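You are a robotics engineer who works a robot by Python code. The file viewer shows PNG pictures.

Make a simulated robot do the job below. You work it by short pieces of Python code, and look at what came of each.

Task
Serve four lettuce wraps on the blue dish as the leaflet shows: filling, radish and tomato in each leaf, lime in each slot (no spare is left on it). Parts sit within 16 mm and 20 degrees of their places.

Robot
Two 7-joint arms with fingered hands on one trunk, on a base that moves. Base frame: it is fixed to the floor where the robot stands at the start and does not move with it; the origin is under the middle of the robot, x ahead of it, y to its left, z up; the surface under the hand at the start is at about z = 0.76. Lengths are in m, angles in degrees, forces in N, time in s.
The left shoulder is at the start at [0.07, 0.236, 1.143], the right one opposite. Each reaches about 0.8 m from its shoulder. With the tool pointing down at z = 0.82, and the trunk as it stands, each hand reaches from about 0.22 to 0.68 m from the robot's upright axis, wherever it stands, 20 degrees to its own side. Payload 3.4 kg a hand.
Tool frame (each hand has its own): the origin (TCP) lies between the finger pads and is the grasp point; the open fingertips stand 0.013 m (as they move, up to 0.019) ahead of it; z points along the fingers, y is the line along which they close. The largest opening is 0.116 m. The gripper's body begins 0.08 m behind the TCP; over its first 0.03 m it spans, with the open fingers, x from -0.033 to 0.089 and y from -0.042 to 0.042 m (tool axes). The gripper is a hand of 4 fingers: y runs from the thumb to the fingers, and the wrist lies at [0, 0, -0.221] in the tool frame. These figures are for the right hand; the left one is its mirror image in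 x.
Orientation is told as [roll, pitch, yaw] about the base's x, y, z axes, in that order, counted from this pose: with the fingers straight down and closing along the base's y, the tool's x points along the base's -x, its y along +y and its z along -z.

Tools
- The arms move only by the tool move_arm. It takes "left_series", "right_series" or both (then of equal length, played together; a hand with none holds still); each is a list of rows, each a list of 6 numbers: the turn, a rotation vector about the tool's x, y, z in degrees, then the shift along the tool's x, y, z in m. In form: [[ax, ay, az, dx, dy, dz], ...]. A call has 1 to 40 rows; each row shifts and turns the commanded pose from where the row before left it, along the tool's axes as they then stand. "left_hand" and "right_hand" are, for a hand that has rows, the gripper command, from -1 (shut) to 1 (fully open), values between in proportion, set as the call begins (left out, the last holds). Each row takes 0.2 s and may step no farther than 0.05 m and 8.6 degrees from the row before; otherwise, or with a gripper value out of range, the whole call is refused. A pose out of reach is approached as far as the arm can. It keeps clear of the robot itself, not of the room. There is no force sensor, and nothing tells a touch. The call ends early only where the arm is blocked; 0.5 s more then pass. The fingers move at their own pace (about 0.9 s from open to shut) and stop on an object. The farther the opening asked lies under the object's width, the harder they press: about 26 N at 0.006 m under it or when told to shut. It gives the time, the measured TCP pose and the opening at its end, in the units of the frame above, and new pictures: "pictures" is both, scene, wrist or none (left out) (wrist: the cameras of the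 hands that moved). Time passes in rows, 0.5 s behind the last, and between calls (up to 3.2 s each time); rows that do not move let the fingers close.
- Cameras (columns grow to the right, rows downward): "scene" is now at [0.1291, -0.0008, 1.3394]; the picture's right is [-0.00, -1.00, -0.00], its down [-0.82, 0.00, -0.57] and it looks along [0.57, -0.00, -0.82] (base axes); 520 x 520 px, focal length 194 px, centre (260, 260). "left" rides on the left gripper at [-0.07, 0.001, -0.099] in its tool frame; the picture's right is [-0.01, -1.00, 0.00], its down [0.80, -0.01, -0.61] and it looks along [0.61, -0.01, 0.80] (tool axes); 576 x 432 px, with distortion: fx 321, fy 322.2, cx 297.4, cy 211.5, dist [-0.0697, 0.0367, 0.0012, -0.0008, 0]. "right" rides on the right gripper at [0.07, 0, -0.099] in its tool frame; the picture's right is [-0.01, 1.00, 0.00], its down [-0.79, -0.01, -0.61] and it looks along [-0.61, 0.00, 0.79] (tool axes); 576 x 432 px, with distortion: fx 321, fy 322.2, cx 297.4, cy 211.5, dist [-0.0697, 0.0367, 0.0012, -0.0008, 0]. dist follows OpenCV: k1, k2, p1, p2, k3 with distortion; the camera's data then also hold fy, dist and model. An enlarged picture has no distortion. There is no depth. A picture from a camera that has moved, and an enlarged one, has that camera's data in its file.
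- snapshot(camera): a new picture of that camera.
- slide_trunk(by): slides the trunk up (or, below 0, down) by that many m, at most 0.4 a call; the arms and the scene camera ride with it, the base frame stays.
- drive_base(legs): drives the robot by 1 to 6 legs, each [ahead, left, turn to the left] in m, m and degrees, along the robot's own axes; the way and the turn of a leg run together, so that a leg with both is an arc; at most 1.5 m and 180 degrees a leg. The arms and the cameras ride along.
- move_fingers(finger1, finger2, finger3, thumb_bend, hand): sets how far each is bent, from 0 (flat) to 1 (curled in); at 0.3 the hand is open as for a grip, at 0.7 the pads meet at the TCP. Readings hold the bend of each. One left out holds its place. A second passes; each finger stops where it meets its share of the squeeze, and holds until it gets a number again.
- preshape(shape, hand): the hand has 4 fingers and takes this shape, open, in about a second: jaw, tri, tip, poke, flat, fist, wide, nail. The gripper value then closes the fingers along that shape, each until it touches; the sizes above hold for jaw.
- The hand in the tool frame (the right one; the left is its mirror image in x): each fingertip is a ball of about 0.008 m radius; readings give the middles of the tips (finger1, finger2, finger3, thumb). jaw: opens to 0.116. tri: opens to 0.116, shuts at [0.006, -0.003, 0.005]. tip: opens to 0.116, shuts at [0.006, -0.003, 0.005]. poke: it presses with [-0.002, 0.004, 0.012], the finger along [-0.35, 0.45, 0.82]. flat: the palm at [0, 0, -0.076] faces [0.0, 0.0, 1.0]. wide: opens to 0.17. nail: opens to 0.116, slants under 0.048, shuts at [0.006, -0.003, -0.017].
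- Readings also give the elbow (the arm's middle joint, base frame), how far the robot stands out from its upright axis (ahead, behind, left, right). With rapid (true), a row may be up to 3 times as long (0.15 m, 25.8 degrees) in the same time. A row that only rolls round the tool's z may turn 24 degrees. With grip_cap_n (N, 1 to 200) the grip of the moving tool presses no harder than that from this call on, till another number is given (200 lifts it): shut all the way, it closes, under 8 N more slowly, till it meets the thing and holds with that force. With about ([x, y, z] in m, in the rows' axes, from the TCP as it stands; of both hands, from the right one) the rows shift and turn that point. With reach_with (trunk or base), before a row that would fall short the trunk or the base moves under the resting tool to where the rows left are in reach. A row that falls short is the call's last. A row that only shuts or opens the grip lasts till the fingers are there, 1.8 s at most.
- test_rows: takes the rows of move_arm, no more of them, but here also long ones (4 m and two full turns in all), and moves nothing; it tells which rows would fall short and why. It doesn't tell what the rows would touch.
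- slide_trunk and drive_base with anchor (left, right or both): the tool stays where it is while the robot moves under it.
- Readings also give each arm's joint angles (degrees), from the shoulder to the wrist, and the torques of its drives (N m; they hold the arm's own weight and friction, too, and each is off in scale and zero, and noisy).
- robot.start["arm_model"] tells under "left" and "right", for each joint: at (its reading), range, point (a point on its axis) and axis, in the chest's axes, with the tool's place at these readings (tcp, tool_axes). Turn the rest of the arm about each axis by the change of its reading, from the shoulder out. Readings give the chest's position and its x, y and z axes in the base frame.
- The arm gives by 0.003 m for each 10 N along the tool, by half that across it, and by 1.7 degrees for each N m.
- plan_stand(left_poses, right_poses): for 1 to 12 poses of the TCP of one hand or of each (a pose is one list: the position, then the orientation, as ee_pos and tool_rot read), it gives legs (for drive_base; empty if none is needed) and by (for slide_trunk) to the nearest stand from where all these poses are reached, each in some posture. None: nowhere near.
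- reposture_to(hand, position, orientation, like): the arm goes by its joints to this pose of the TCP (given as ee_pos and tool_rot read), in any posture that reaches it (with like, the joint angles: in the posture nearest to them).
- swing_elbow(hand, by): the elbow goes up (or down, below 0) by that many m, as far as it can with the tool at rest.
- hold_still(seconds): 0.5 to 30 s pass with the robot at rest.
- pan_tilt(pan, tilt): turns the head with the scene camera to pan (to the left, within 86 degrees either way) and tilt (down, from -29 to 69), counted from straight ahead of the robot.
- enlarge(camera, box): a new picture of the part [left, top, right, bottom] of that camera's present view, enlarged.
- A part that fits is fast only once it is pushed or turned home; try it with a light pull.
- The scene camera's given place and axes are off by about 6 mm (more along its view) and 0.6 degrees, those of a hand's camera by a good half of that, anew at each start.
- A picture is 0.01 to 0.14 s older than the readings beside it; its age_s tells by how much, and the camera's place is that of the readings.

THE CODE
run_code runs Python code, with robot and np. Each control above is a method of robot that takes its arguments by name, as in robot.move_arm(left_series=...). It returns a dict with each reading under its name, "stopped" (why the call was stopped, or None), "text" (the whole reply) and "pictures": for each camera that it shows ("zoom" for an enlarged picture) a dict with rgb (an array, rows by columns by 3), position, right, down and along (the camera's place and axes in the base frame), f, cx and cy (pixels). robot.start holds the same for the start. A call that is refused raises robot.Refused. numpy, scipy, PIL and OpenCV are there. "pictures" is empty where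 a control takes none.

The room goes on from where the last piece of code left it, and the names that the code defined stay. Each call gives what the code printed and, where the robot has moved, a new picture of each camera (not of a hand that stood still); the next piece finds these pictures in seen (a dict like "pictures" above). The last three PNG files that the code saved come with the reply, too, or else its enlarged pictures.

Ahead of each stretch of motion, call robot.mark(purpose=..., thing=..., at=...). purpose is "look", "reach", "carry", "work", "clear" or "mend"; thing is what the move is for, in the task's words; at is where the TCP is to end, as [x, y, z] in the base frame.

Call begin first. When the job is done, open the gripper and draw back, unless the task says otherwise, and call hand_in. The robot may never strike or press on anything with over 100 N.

Request:
begin()

```text
The code runs in /workdir/runs/start0.
time_s: 0.0
left_ee_pos: [0.5258, 0.1394, 1.0054]
left_tool_rot: [0.0, 0.0, 0.0]
left_finger_gap: 0.1162
left_shape: jaw
left_bend: [0.3, 0.3, 0.3, 0.3]
left_fingertips: [[-0.0193, 0.0655, 0.0046], [0.0187, 0.0662, 0.0049], [0.0188, -0.0663, 0.0045], [-0.0181, -0.0663, 0.0049]]
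left_joint angles: [95.4, 31.8, -82.8, 83.0, -86.7, 100.5, -38.2]
left_joint torques: [11.91, 0.27, 6.97, -0.3, 0.18, -0.12, 0.01]
left_elbow: [0.3181, 0.3544, 1.1701]
right_ee_pos: [0.3542, -0.2097, 1.0676]
right_tool_rot: [0.0, 0.0, 0.0]
right_finger_gap: 0.1158
right_shape: jaw
right_bend: [0.3, 0.3, 0.3, 0.3]
right_fingertips: [[0.0192, 0.0658, 0.0042], [-0.0192, 0.0656, 0.0055], [-0.0184, -0.0657, 0.0052], [0.0192, -0.0665, 0.0044]]
right_joint angles: [-18.9, 128.7, 42.0, 125.1, 129.3, -82.3, -37.1]
right_joint torques: [4.8, 3.69, 3.78, -2.54, 0.0, -0.05, -0.09]
right_elbow: [0.1497, -0.436, 1.3122]
trunk travel left (down, up): [-0.65, 0.29]
robot x, y, heading: [0.0008, -0.0022, 0.1]
stands out: [0.621, 0.263, 0.424, 0.513]
chest position: [0.0033, -0.0002, 1.1432]
chest axes: [[1.0, 0.0, -0.0026], [0.0, 1.0, 0.0004], [0.0026, -0.0004, 1.0]]
head pan, tilt: [-0.3, 54.9]
at 0 s; pictures: scene, right, left
```

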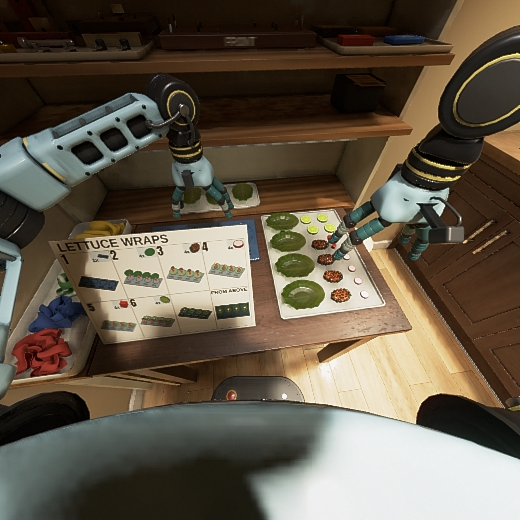

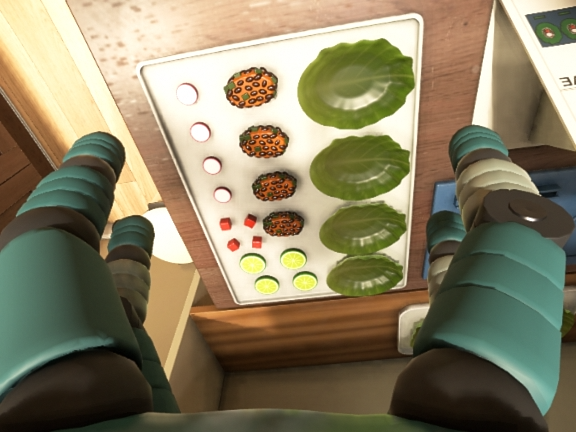

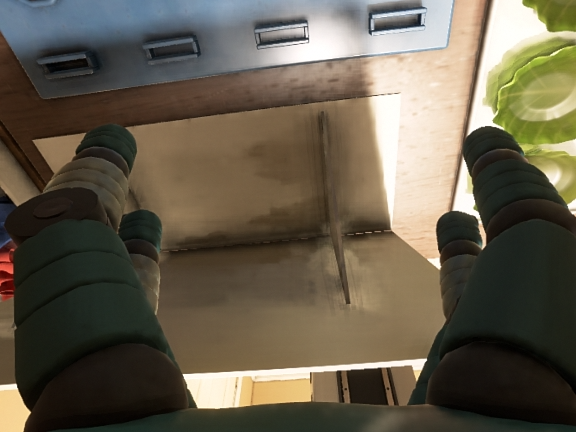

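```python
import numpy as np, cv2
from PIL import Image
print(robot.start.keys())
print(robot.start["arm_model"])
def save(p, name):
    Image.fromarray(np.asarray(p['rgb']).astype(np.uint8)).save(name)
r = robot.enlarge(camera="scene", box=[45,215,265,350]); z=r['pictures']['zoom']; print(z['rgb'].shape, r['text']); save(z,'a.png')
r = robot.enlarge(camera="scene", box=[50,235,160,345]); z=r['pictures']['zoom']; save(z,'b.png')
r = robot.enlarge(camera="scene", box=[150,230,260,340]); z=r['pictures']['zoom']; save(z,'c.png')
```

```text
dict_keys(['stopped', 'text', 'time_s', 'left_ee_pos', 'left_tool_rot', 'left_finger_gap', 'left_shape', 'left_bend', 'left_fingertips', 'left_joint angles', 'left_joint torques', 'left_elbow', 'right_ee_pos', 'right_tool_rot', 'right_finger_gap', 'right_shape', 'right_bend', 'right_fingertips', 'right_joint angles', 'right_joint torques', 'right_elbow', 'trunk travel left (down, up)', 'robot x, y, heading', 'stands out', 'chest position', 'chest axes', 'head pan, tilt', 'pictures', 'arm_model'])
{'left': {'at': [95.41, 31.82, -82.75, 82.98, -86.68, 100.51, -38.24], 'range': [[-66.0, 170.0], [-23.0, 147.0], [-147.0, 147.0], [2.0, 144.0], [-164.0, 164.0], [-115.0, 115.0], [-172.0, 172.0]], 'point': [[0.067, 0.1696, 0.0002], [0.067, 0.2365, 0.0002], [0.1364, 0.2798, 0.0069], [0.3129, 0.3565, 0.0277], [0.3942, 0.2995, 0.0474], [0.5197, 0.1402, 0.0857], [0.5199, 0.1402, 0.0307]], 'axis': [[0.0, -1.0, 0.0004], [-0.0969, 0.0004, 0.9953], [-0.8457, -0.5273, -0.0822], [0.1624, -0.1076, -0.9809], [-0.6079, 0.7721, -0.1853], [0.7853, 0.6191, 0.003], [-0.0041, 0.0004, 1.0]], 'slides': [False, False, False, False, False, False, False], 'tcp': [0.5206, 0.1401, -0.1357], 'tool_axes': [[-1.0, -0.0001, -0.0041], [-0.0001, 1.0, -0.0004], [0.0041, -0.0004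, -1.0]]}, 'right': {'at': [-18.94, 128.68, 41.96, 125.12, 129.32, -82.26, -37.07], 'range': [[-66.0, 170.0], [-23.0, 147.0], [-147.0, 147.0], [2.0, 144.0], [-164.0, 164.0], [-115.0, 115.0], [-172.0, 172.0]], 'point': [[0.067, -0.1688, 0.0003], [0.067, -0.2357, 0.0004], [0.0835, -0.2997, 0.0489], [0.1471, -0.4371, 0.1696], [0.2242, -0.3717, 0.1748], [0.3475, -0.2085, 0.1475], [0.3477, -0.2085, 0.0925]], 'axis': [[0.0, -1.0, 0.0004], [-0.9467, 0.0001, 0.3221], [0.2013, -0.7804, 0.592], [-0.4461, 0.465, 0.7647], [0.5975, 0.7908, -0.1324], [0.7981, -0.6025, 0.0033], [0.0041, -0.0001, -1.0]], 'slides': [False, False, False, False, False, False, False], 'tcp': [0.3484, -0.2085, -0.074], 'tool_axes': [[-1.0, -0.0004, -0.0041], [-0.0004, 1.0, -0.0001], [0.0041, -0.0001, -1.0]]}}
(520, 520, 3) 2.36 times; it has an f, cx and cy of its own
at 0 s; pictures: a.png, b.png, c.png
```

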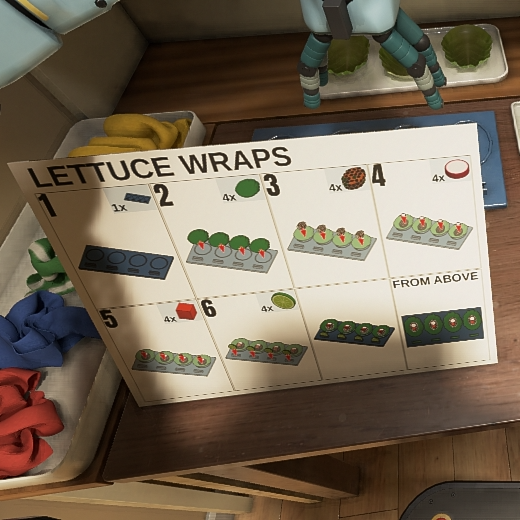

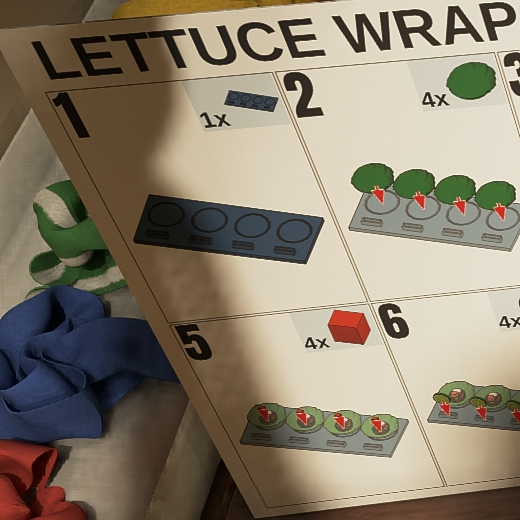

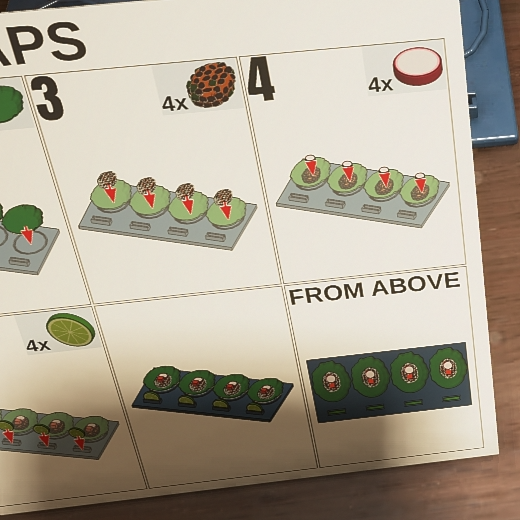

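```python
def zoom(cam, box, name=None, up=1):
    r = robot.enlarge(camera=cam, box=box); z=r['pictures']['zoom']
    if name:
        im=Image.fromarray(np.asarray(z['rgb']).astype(np.uint8))
        if up!=1: im=im.resize((int(im.width*up),int(im.height*up)),Image.LANCZOS)
        im.save(name)
    return z
zoom("scene",[210,290,255,335],'a.png',2)
zoom("scene",[173,292,218,337],'b.png',2)
zoom("scene",[135,296,180,341],'c.png',2)
```

```text
at 0 s; pictures: a.png, b.png, c.png
```

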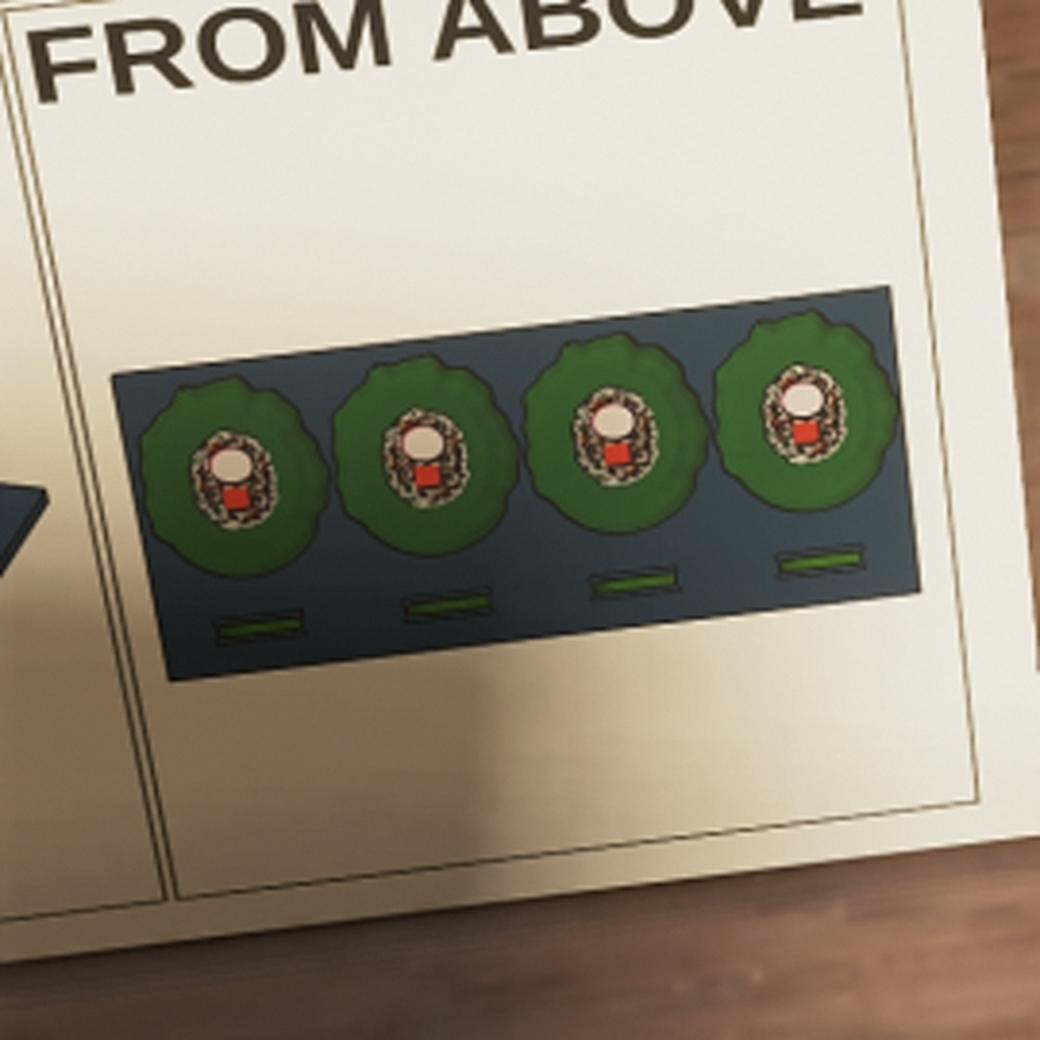

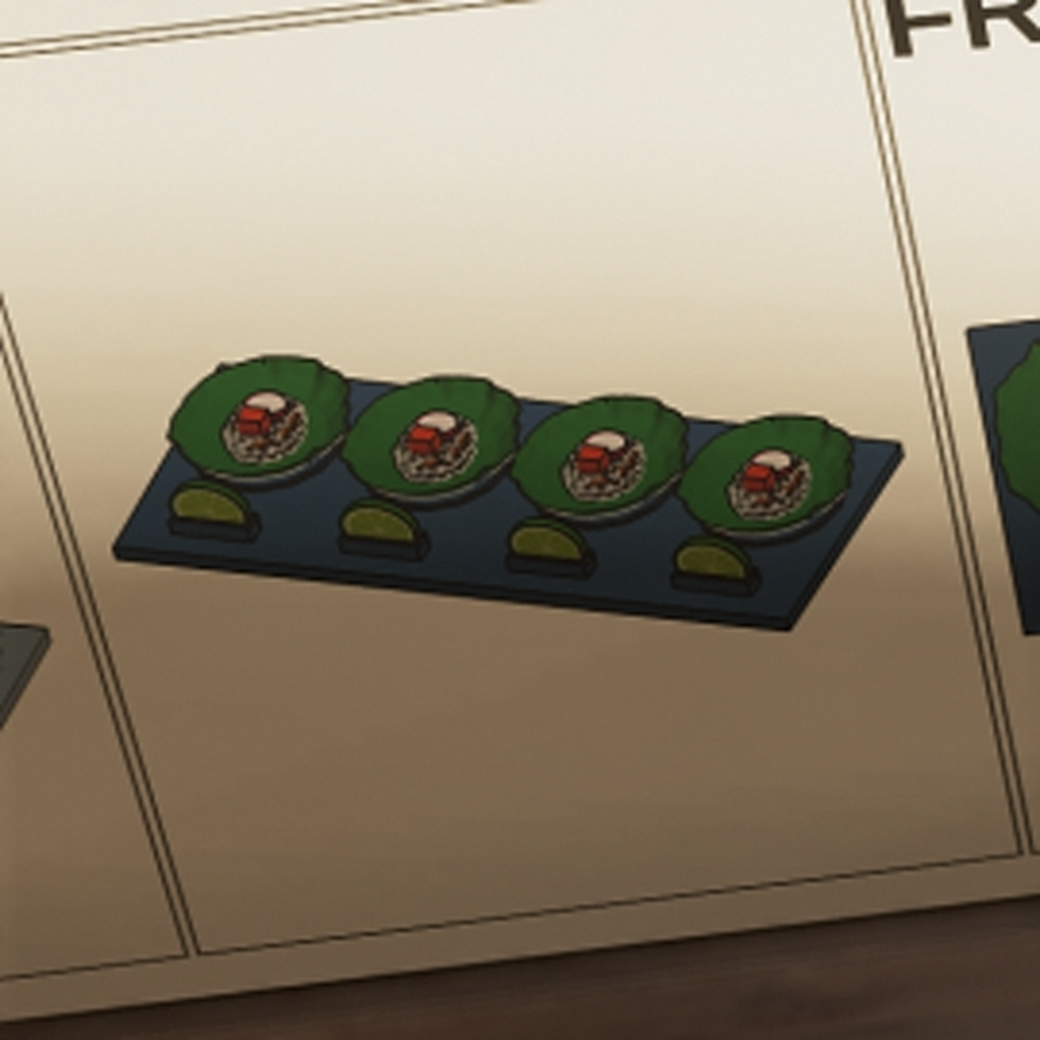

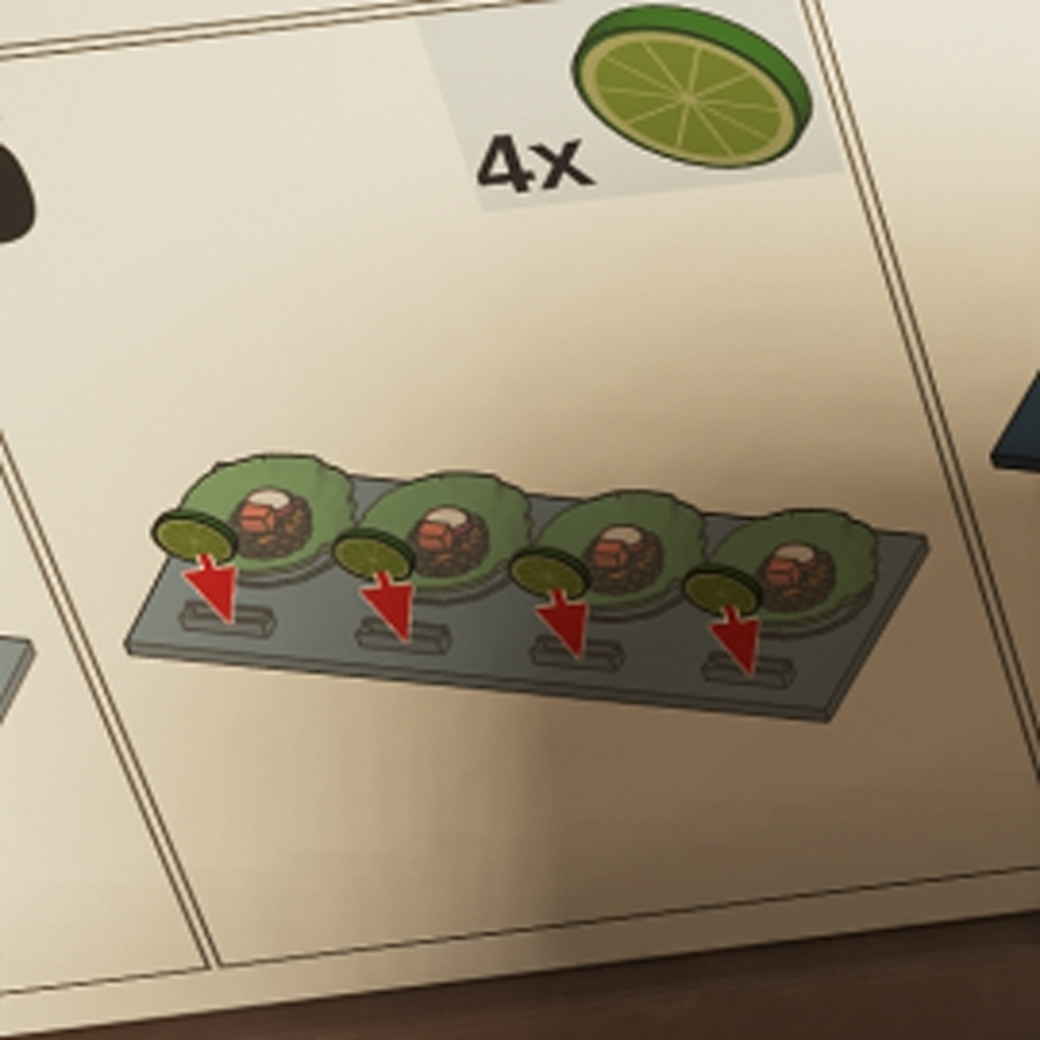

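```python
zoom("scene",[255,195,395,335],'a.png',2)
zoom("scene",[140,160,280,300],'b.png',2)
zoom("right",[130,0,430,310],'c.png',2)
```

```text
at 0 s; pictures: a.png, b.png, c.png
```

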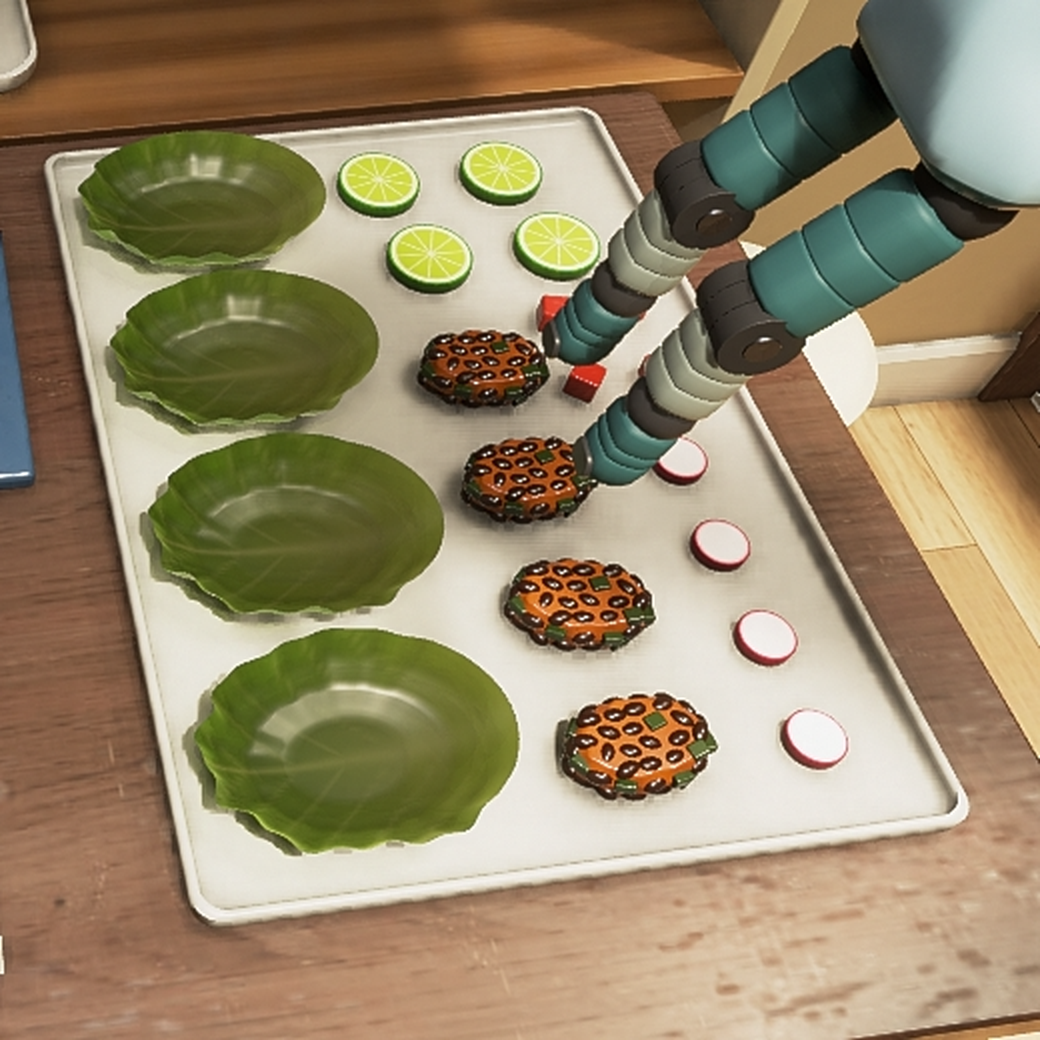

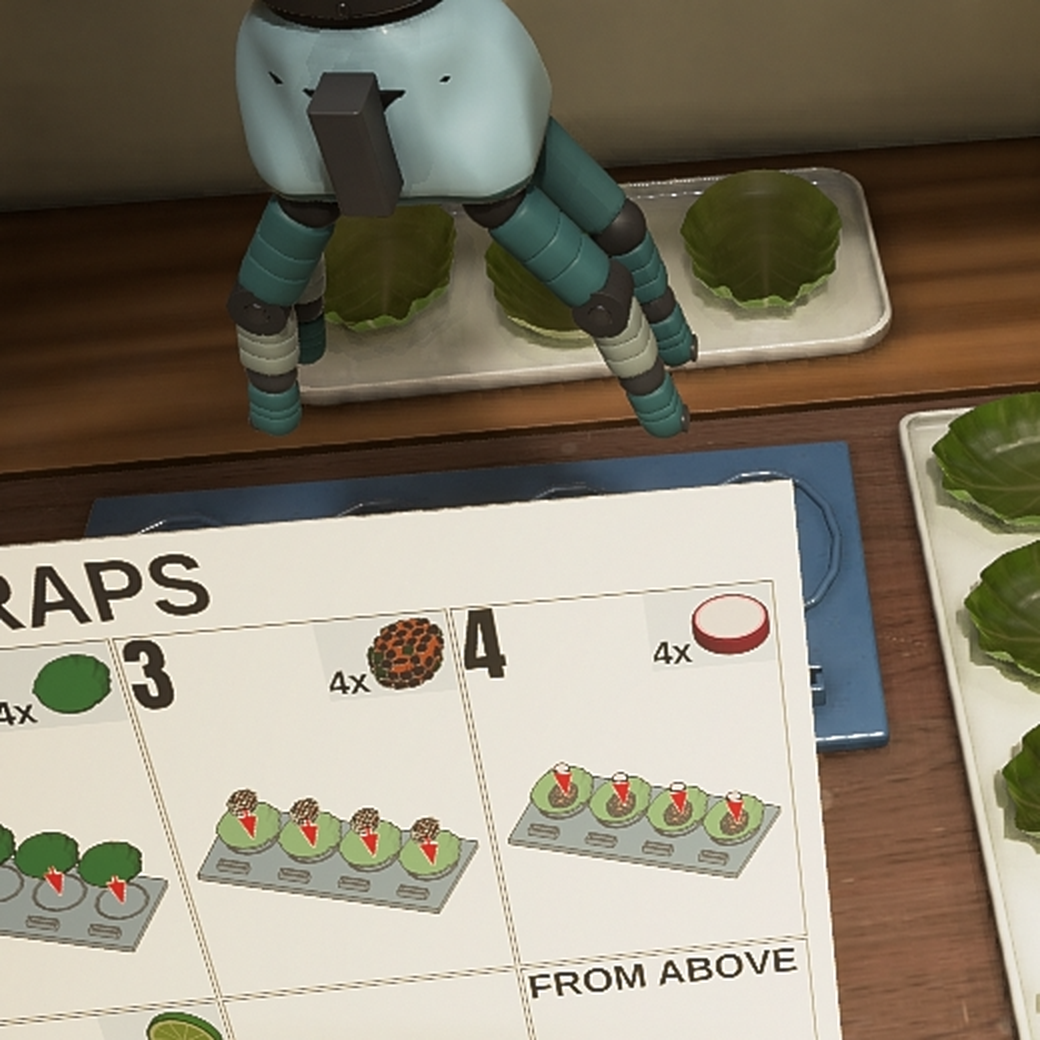

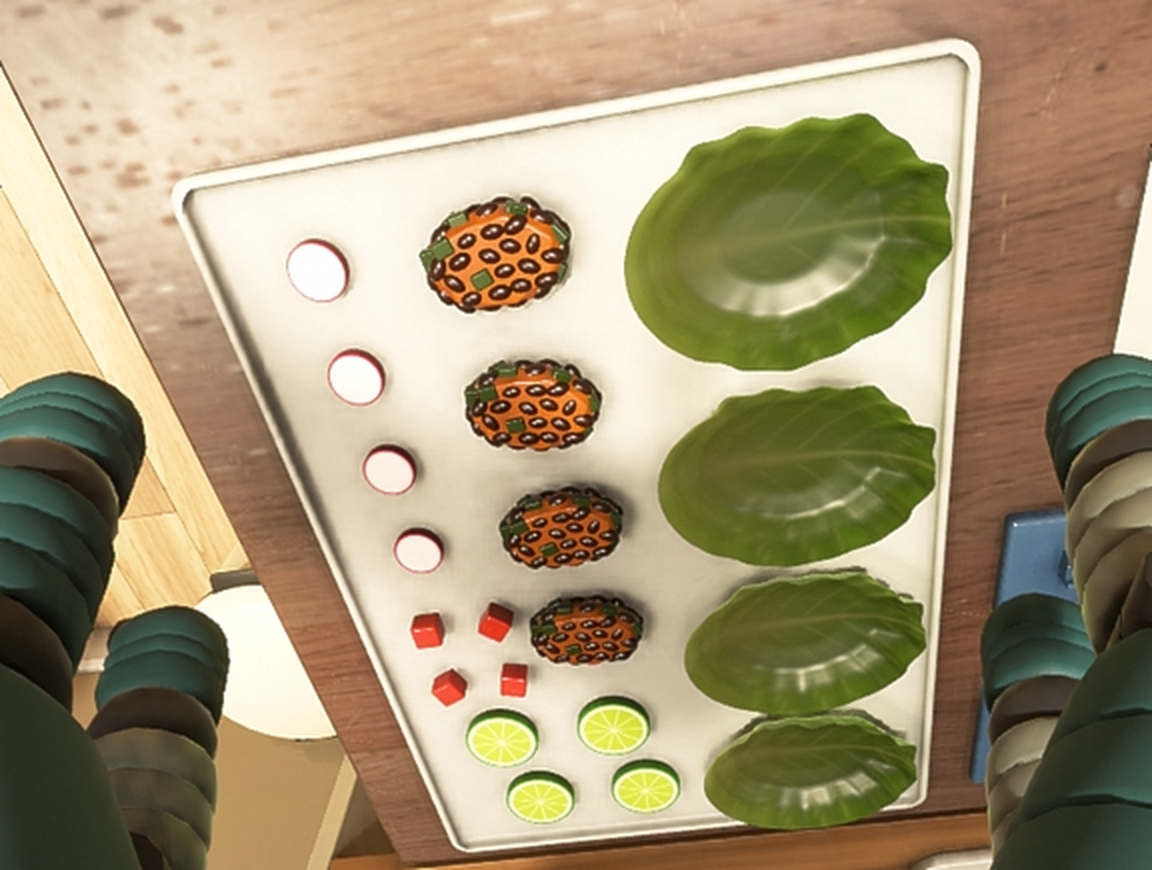

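```python
S0=robot.start['pictures']
for k,v in S0.items(): print(k,{a:(b if a!='rgb' else np.asarray(b).shape) for a,b in v.items()})
def ray(p,u,v):
    if 'dist' in p and p.get('dist') is not None and np.any(np.array(p['dist'])!=0):
        K=np.array([[p['f'],0,p['cx']],[0,p.get('fy',p['f']),p['cy']],[0,0,1.]])
        x,y=cv2.undistortPoints(np.array([[[u,v]]],float),K,np.array(p['dist'],float))[0,0]
    else:
        x=(u-p['cx'])/p['f']; y=(v-p['cy'])/p.get('fy',p['f'])
    d=np.array(p['right'])*x+np.array(p['down'])*y+np.array(p['along'])
    return np.array(p['position'],float), d/np.linalg.norm(d)
def onz(p,u,v,z):
    o,d=ray(p,u,v); return o+d*(z-o[2])/d[2]
def proj(p,P):
    P=np.atleast_2d(np.array(P,float))-np.array(p['position'])
    c=np.stack([P@np.array(p['right']),P@np.array(p['down']),P@np.array(p['along'])],1)
    K=np.array([[p['f'],0,p['cx']],[0,p.get('fy',p['f']),p['cy']],[0,0,1.]])
    dist=np.array(p['dist'],float) if p.get('dist') is not None else np.zeros(5)
    return cv2.projectPoints(c,np.zeros(3),np.zeros(3),K,dist)[0][:,0]
def tri(*obs):
    A=np.zeros((3,3));b=np.zeros(3);R=[]
    for p,u,v in obs:
        o,d=ray(p,u,v); M=np.eye(3)-np.outer(d,d); A+=M;b+=M@o;R.append((o,M))
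    X=np.linalg.solve(A,b)
    return X,[round(float(np.linalg.norm(M@(X-o))),4) for o,M in R]
np.set_printoptions(precision=4,suppress=True,linewidth=160)
zl=zoom("left",[0,0,480,200],'a.png',2)
print({a:b for a,b in zl.items() if a!='rgb'}, zl['rgb'].shape)
zs=zoom("scene",[100,0,460,260],'b.png',2)
Image.fromarray(S0['scene']['rgb']).resize((1560,1560),Image.LANCZOS).save('c.png')
```

```text
scene {'position': array([ 1.2910e-01, -8.0000e-04,  1.3394e+00]), 'right': array([-4.4e-03, -1.0e+00, -3.0e-04]), 'down': array([-0.8198,  0.0038, -0.5726]), 'along': array([ 0.5726, -0.0022, -0.8198]), 'f': 193.9, 'cx': 260.0, 'cy': 260.0, 'age_s': 0.052, 'rgb': (520, 520, 3)}
right {'position': array([ 0.2837, -0.2097,  1.1652]), 'right': array([0.0088, 1.    , 0.002 ]), 'down': array([ 0.7958, -0.0083,  0.6055]), 'along': array([ 0.6055, -0.0037, -0.7958]), 'f': 321.0, 'cx': 297.4, 'cy': 211.5, 'fy': 322.2, 'dist': array([-0.0697,  0.0367,  0.0012, -0.0008,  0.    ]), 'model': 'radial', 'age_s': 0.03, 'rgb': (432, 576, 3)}
left {'position': array([0.5968, 0.1399, 1.1035]), 'right': array([ 1.07e-02, -1.00e+00, -2.00e-04]), 'down': array([-0.7942, -0.0087,  0.6076]), 'along': array([-0.6075, -0.0064, -0.7942]), 'f': 321.0, 'cx': 297.4, 'cy': 211.5, 'fy': 322.2, 'dist': array([-0.0697,  0.0367,  0.0012, -0.0008,  0.    ]), 'model': 'radial', 'age_s': 0.04, 'rgb': (432, 576, 3)}
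{'position': array([0.5968, 0.1399, 1.1035]), 'right': array([ 0.0107, -1.    , -0.0002]), 'down': array([-0.7942, -0.0087,  0.6076]), 'along': array([-0.6075, -0.0064, -0.7942]), 'f': 372.5, 'cx': 356.1, 'cy': 271.0, 'age_s': 0.04} (435, 576, 3)
at 0 s; pictures: a.png, b.png, c.png
```

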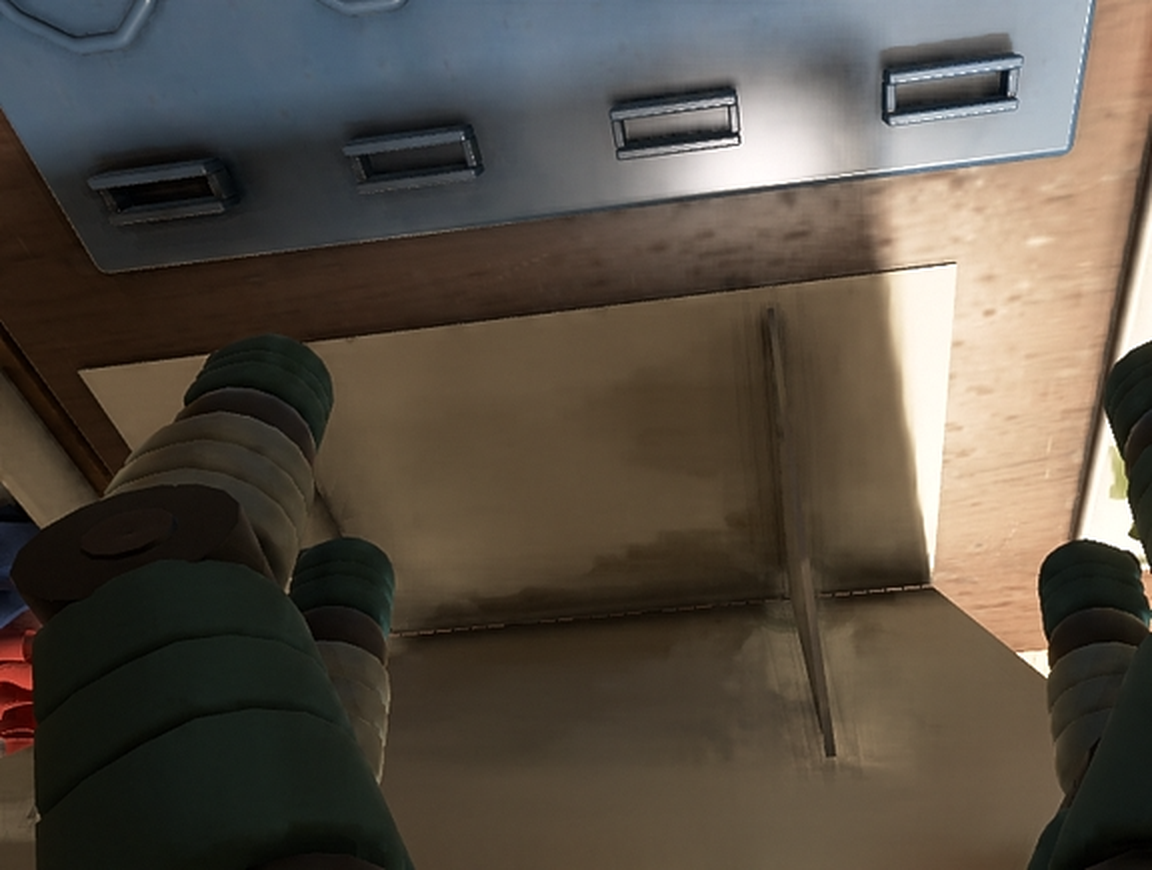

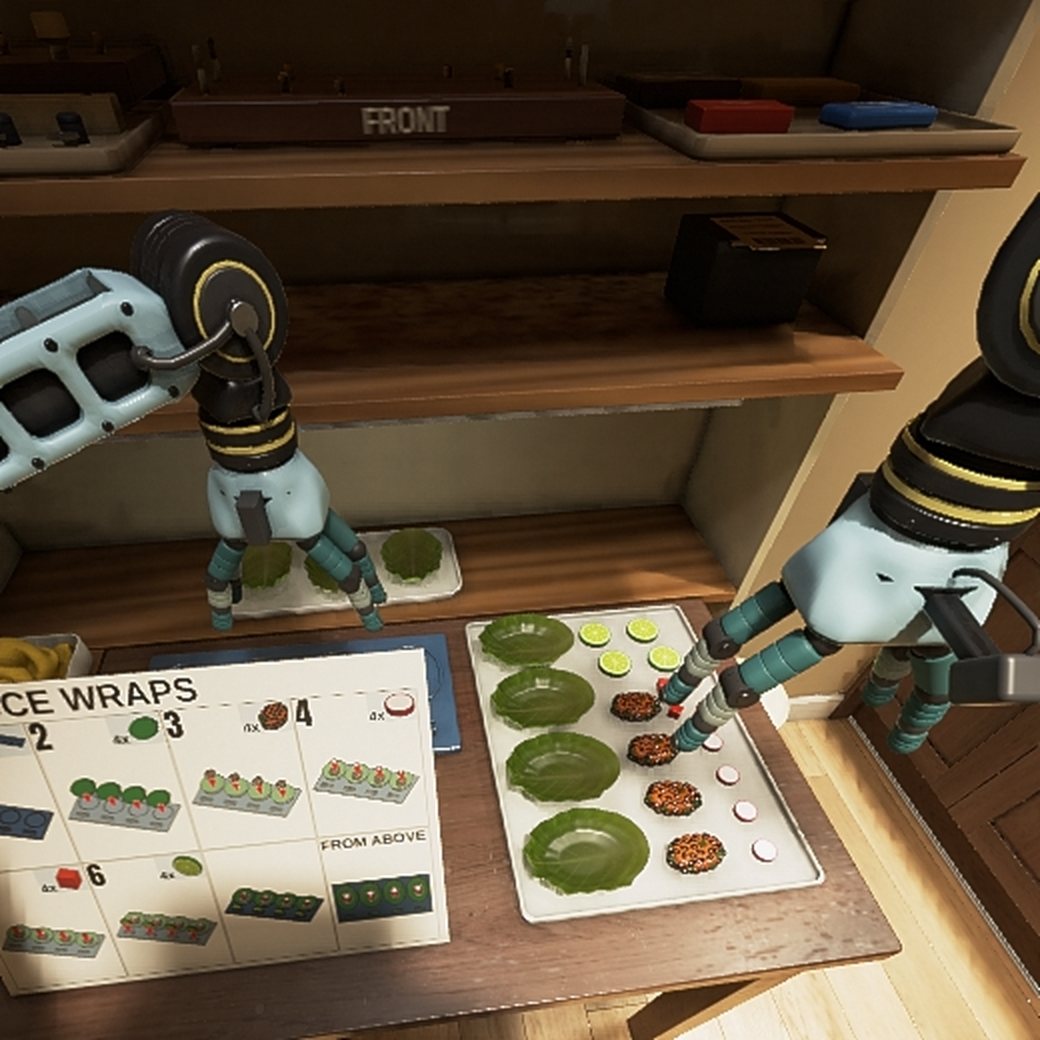

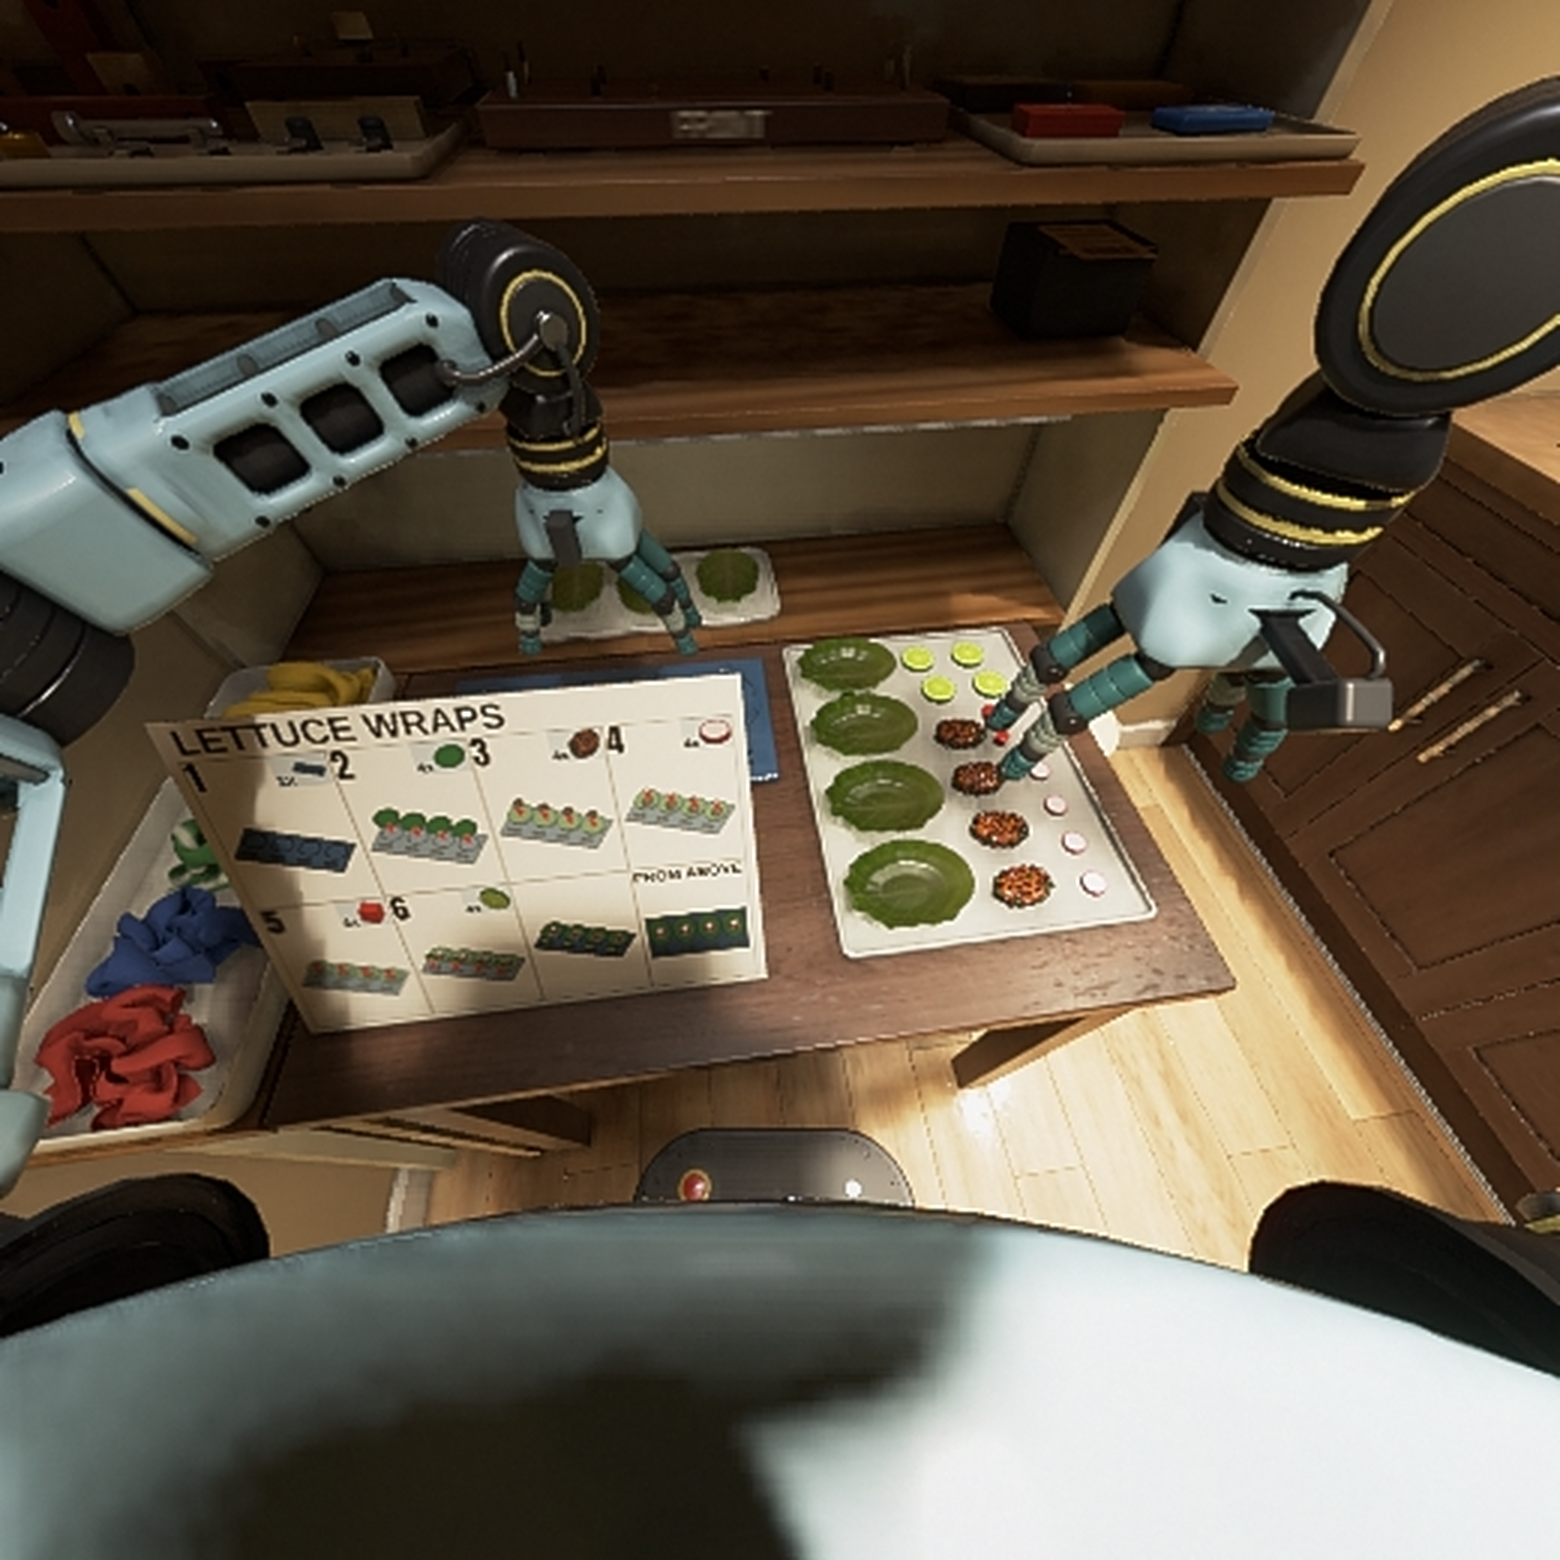

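```python
zT=zoom("scene",[255,195,395,335]); zD=zoom("scene",[140,160,280,300]); zR=zoom("right",[130,0,430,310])
pairs={'rad1':((815,737),(317,270)),'rad2':((766,636),(356,377)),'rad3':((720,543),(390,470)),'rad4':((682,458),(418,551)),
'lime_nl':((430,254),(613,729)),'lime_nr':((557,243),(502,740)),'lime_fl':((378,181),(645,789)),'lime_fr':((501,170),(540,799)),
'fill1_green':((655,720),(481,280)),'fill2_green':((599,583),(515,425)),'fill3_green':((545,457),(548,549)),'fill4_green':((500,347),(573,651)),
'tray_nl':((205,915),(970,48)),'tray_nr':((963,815),(178,188)),'tray_fr':((592,112),(456,846)),
'leaf1_tip':((195,735),(951,238)),'leaf1_base':((519,730),(626,270)),'leaf2_tip':((148,515),(935,465)),'leaf2_base':((443,520),(659,485))}
for k,(a,b) in pairs.items():
    print(k,*tri((zT,a[0]/2,a[1]/2),(zR,b[0]/2,b[1]/2)))
print('dish nr',*tri((zD,887/2,740/2),(zl,1072/2,150/2)),*tri((zD,887/2,740/2),(zR,1010/2,515/2)))
sc=S0['scene']; L0=S0['left']; R0=S0['right']
print('leaflet bottom right',*tri((sc,767/3,977/3),(zl,933/2,587/2)))
for n,(u,v) in dict(fl=(105,272),fr=(1072,152),s1=(160,190),s2=(412,155),s3=(676,122),s4=(952,88),footl=(78,370),footr=(956,263)).items():
    print(n,onz(zl,u/2,v/2,0.77))
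for n,(u,v) in dict(br=(848,443),bl=(97,498),nr=(887,738)).items():
    print(n,onz(zD,u/2,v/2,0.77))
for n,(u,v) in dict(bl=(312,1032),br=(767,977),tr=(741,674),tl=(146,722),tab_nr=(1235,988),tab_nl=(265,1125),tab_fr=(1030,622)).items():
    print(n,onz(sc,u/3,v/3,0.76))
```

```text
rad1 [ 0.415  -0.3622  0.7234] [0.0015, 0.0015]
rad2 [ 0.4674 -0.3526  0.7277] [0.0028, 0.0028]
rad3 [ 0.5174 -0.3416  0.7349] [0.0038, 0.0038]
rad4 [ 0.5612 -0.3297  0.7485] [0.0046, 0.0046]
lime_nl [ 0.6872 -0.2192  0.7665] [0.0049, 0.0049]
lime_nr [ 0.6941 -0.2903  0.7682] [0.0053, 0.0053]
lime_fl [ 0.7418 -0.1982  0.7692] [0.005, 0.005]
lime_fr [ 0.7473 -0.2688  0.7724] [0.0052, 0.0052]
fill1_green [ 0.4119 -0.2777  0.7498] [0.0018, 0.0018]
fill2_green [ 0.4827 -0.2675  0.7535] [0.003, 0.003]
fill3_green [ 0.5511 -0.2538  0.7632] [0.0042, 0.0042]
fill4_green [ 0.6152 -0.2418  0.7732] [0.0051, 0.0051]
tray_nl [ 0.323  -0.0704  0.7508] [0.0003, 0.0003]
tray_nr [ 0.3795 -0.4226  0.7147] [0.0009, 0.0009]
tray_fr [ 0.7899 -0.3293  0.7779] [0.0055, 0.0055]
leaf1_tip [ 0.3916 -0.0695  0.7733] [0.0012, 0.0012]
leaf1_base [ 0.4024 -0.2106  0.7634] [0.0033, 0.0033]
leaf2_tip [ 0.5013 -0.0546  0.776 ] [0.0023, 0.0023]
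leaf2_base [ 0.5076 -0.1939  0.7713] [0.0034, 0.0034]
dish nr [ 0.5382 -0.0044  0.7607] [0.005, 0.005] [ 0.5405 -0.0001  0.7549] [0.0012, 0.0012]
leaflet bottom right [0.2996 0.007  0.7598] [0.0048, 0.0048]
fl [0.4888 0.4068 0.77  ]
fr [ 0.5409 -0.0054  0.77  ]
s1 [0.5227 0.3678 0.77  ]
s2 [0.5369 0.2604 0.77  ]
s3 [0.5498 0.1537 0.77  ]
s4 [0.5624 0.0474 0.77  ]
footl [0.4422 0.4422 0.77  ]
footr [0.4967 0.0321 0.77  ]
br [0.7332 0.0213 0.77  ]
bl [0.6922 0.4316 0.77  ]
nr [ 0.5296 -0.0002  0.77  ]
bl [0.249  0.4355 0.76  ]
br [0.2977 0.0115 0.76  ]
tr [0.714  0.0512 0.76  ]
tl [0.63   0.8256 0.76  ]
tab_nr [ 0.2852 -0.4435  0.76  ]
tab_nl [0.1742 0.4418 0.76  ]
tab_fr [ 0.821  -0.3784  0.76  ]
at 0 s; pictures: 013_zoom.png, 014_zoom.png, 015_zoom.png
```

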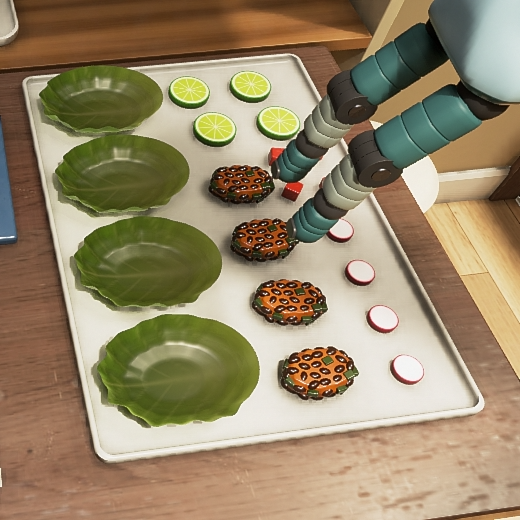

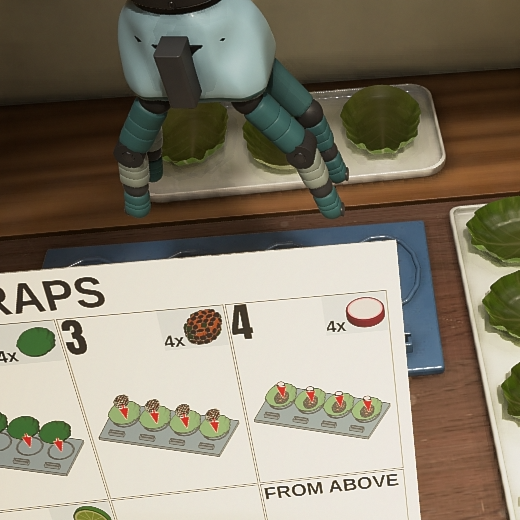

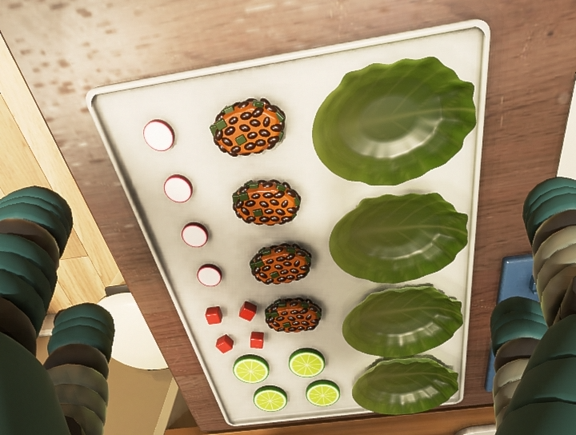

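```python
print(*tri((zT,745/2,72/2),(zR,332/2,860/2)))
zz=zoom("scene",[330,40,470,220],'a.png',2)
print({a:b for a,b in zz.items() if a!='rgb'})
zq=zoom("right",[150,270,450,432],'b.png',2)
zf=zoom("scene",[120,320,380,420],'c.png',2)
r=robot.test_rows(right_series=[[0,0,0,-0.1,0,0.1],[0,0,0,-0.1,0,0.1],[0,0,0,-0.1,0.2,0.0]])
print(r)
r=robot.plan_stand(right_poses=[[0.612,0.378,0.80,0,0,7],[0.65,0.058,0.80,0,0,7],[0.41,-0.34,0.78,0,0,7],[0.747,-0.27,0.78,0,0,7]])
print(r)
```

```text
[ 0.8221 -0.427   0.7726] [0.0008, 0.0008]
{'position': array([ 0.1291, -0.0008,  1.3394]), 'right': array([-0.0044, -1.    , -0.0003]), 'down': array([-0.8198,  0.0038, -0.5726]), 'along': array([ 0.5726, -0.0022, -0.8198]), 'f': 560.2, 'cx': -144.4, 'cy': 635.6, 'age_s': 0.052}
{'stopped': None, 'text': 'right hand would fall short: row 2, 3 (row 2: joint 1, 2 at its end (1 is at the shoulder); short by 0.033 m and 0.0 degrees; no clear posture reaches the last pose from here; it does with the base 0.1 m ahead and 0.0 to the left; it does with the tool turned by [21.0, -21.0, 0.0] degrees about the base axes; with reach_with the robot looks for a place from which the rows are in reach)\nright fingertips at the last pose, as now bent (base frame): [[0.634, 0.057, 0.863], [0.672, 0.057, 0.863], [0.672, -0.075, 0.863], [0.634, -0.075, 0.863]]', 'right hand would fall short': 'row 2, 3 (row 2: joint 1, 2 at its end (1 is at the shoulder); short by 0.033 m and 0.0 degrees; no clear posture reaches the last pose from here; it does with the base 0.1 m ahead and 0.0 to the left; it does with the tool turned by [21.0, -21.0, 0.0] degrees about the base axes; with reach_with the robot looks for a place from which the rows are in reach)', 'right fingertips at the last pose, as now bent (base frame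)': [[0.634, 0.057, 0.863], [0.672, 0.057, 0.863], [0.672, -0.075, 0.863], [0.634, -0.075, 0.863]], 'pictures': {}}
{'stopped': None, 'text': 'legs: [[0.15, 0.075, 0.0], [0.0, 0.0, 60.0]]\nby: 0.0', 'legs': [[0.15, 0.075, 0.0], [0.0, 0.0, 60.0]], 'by': 0.0, 'pictures': {}}
at 0 s; pictures: scene, a.png, b.png, c.png
```

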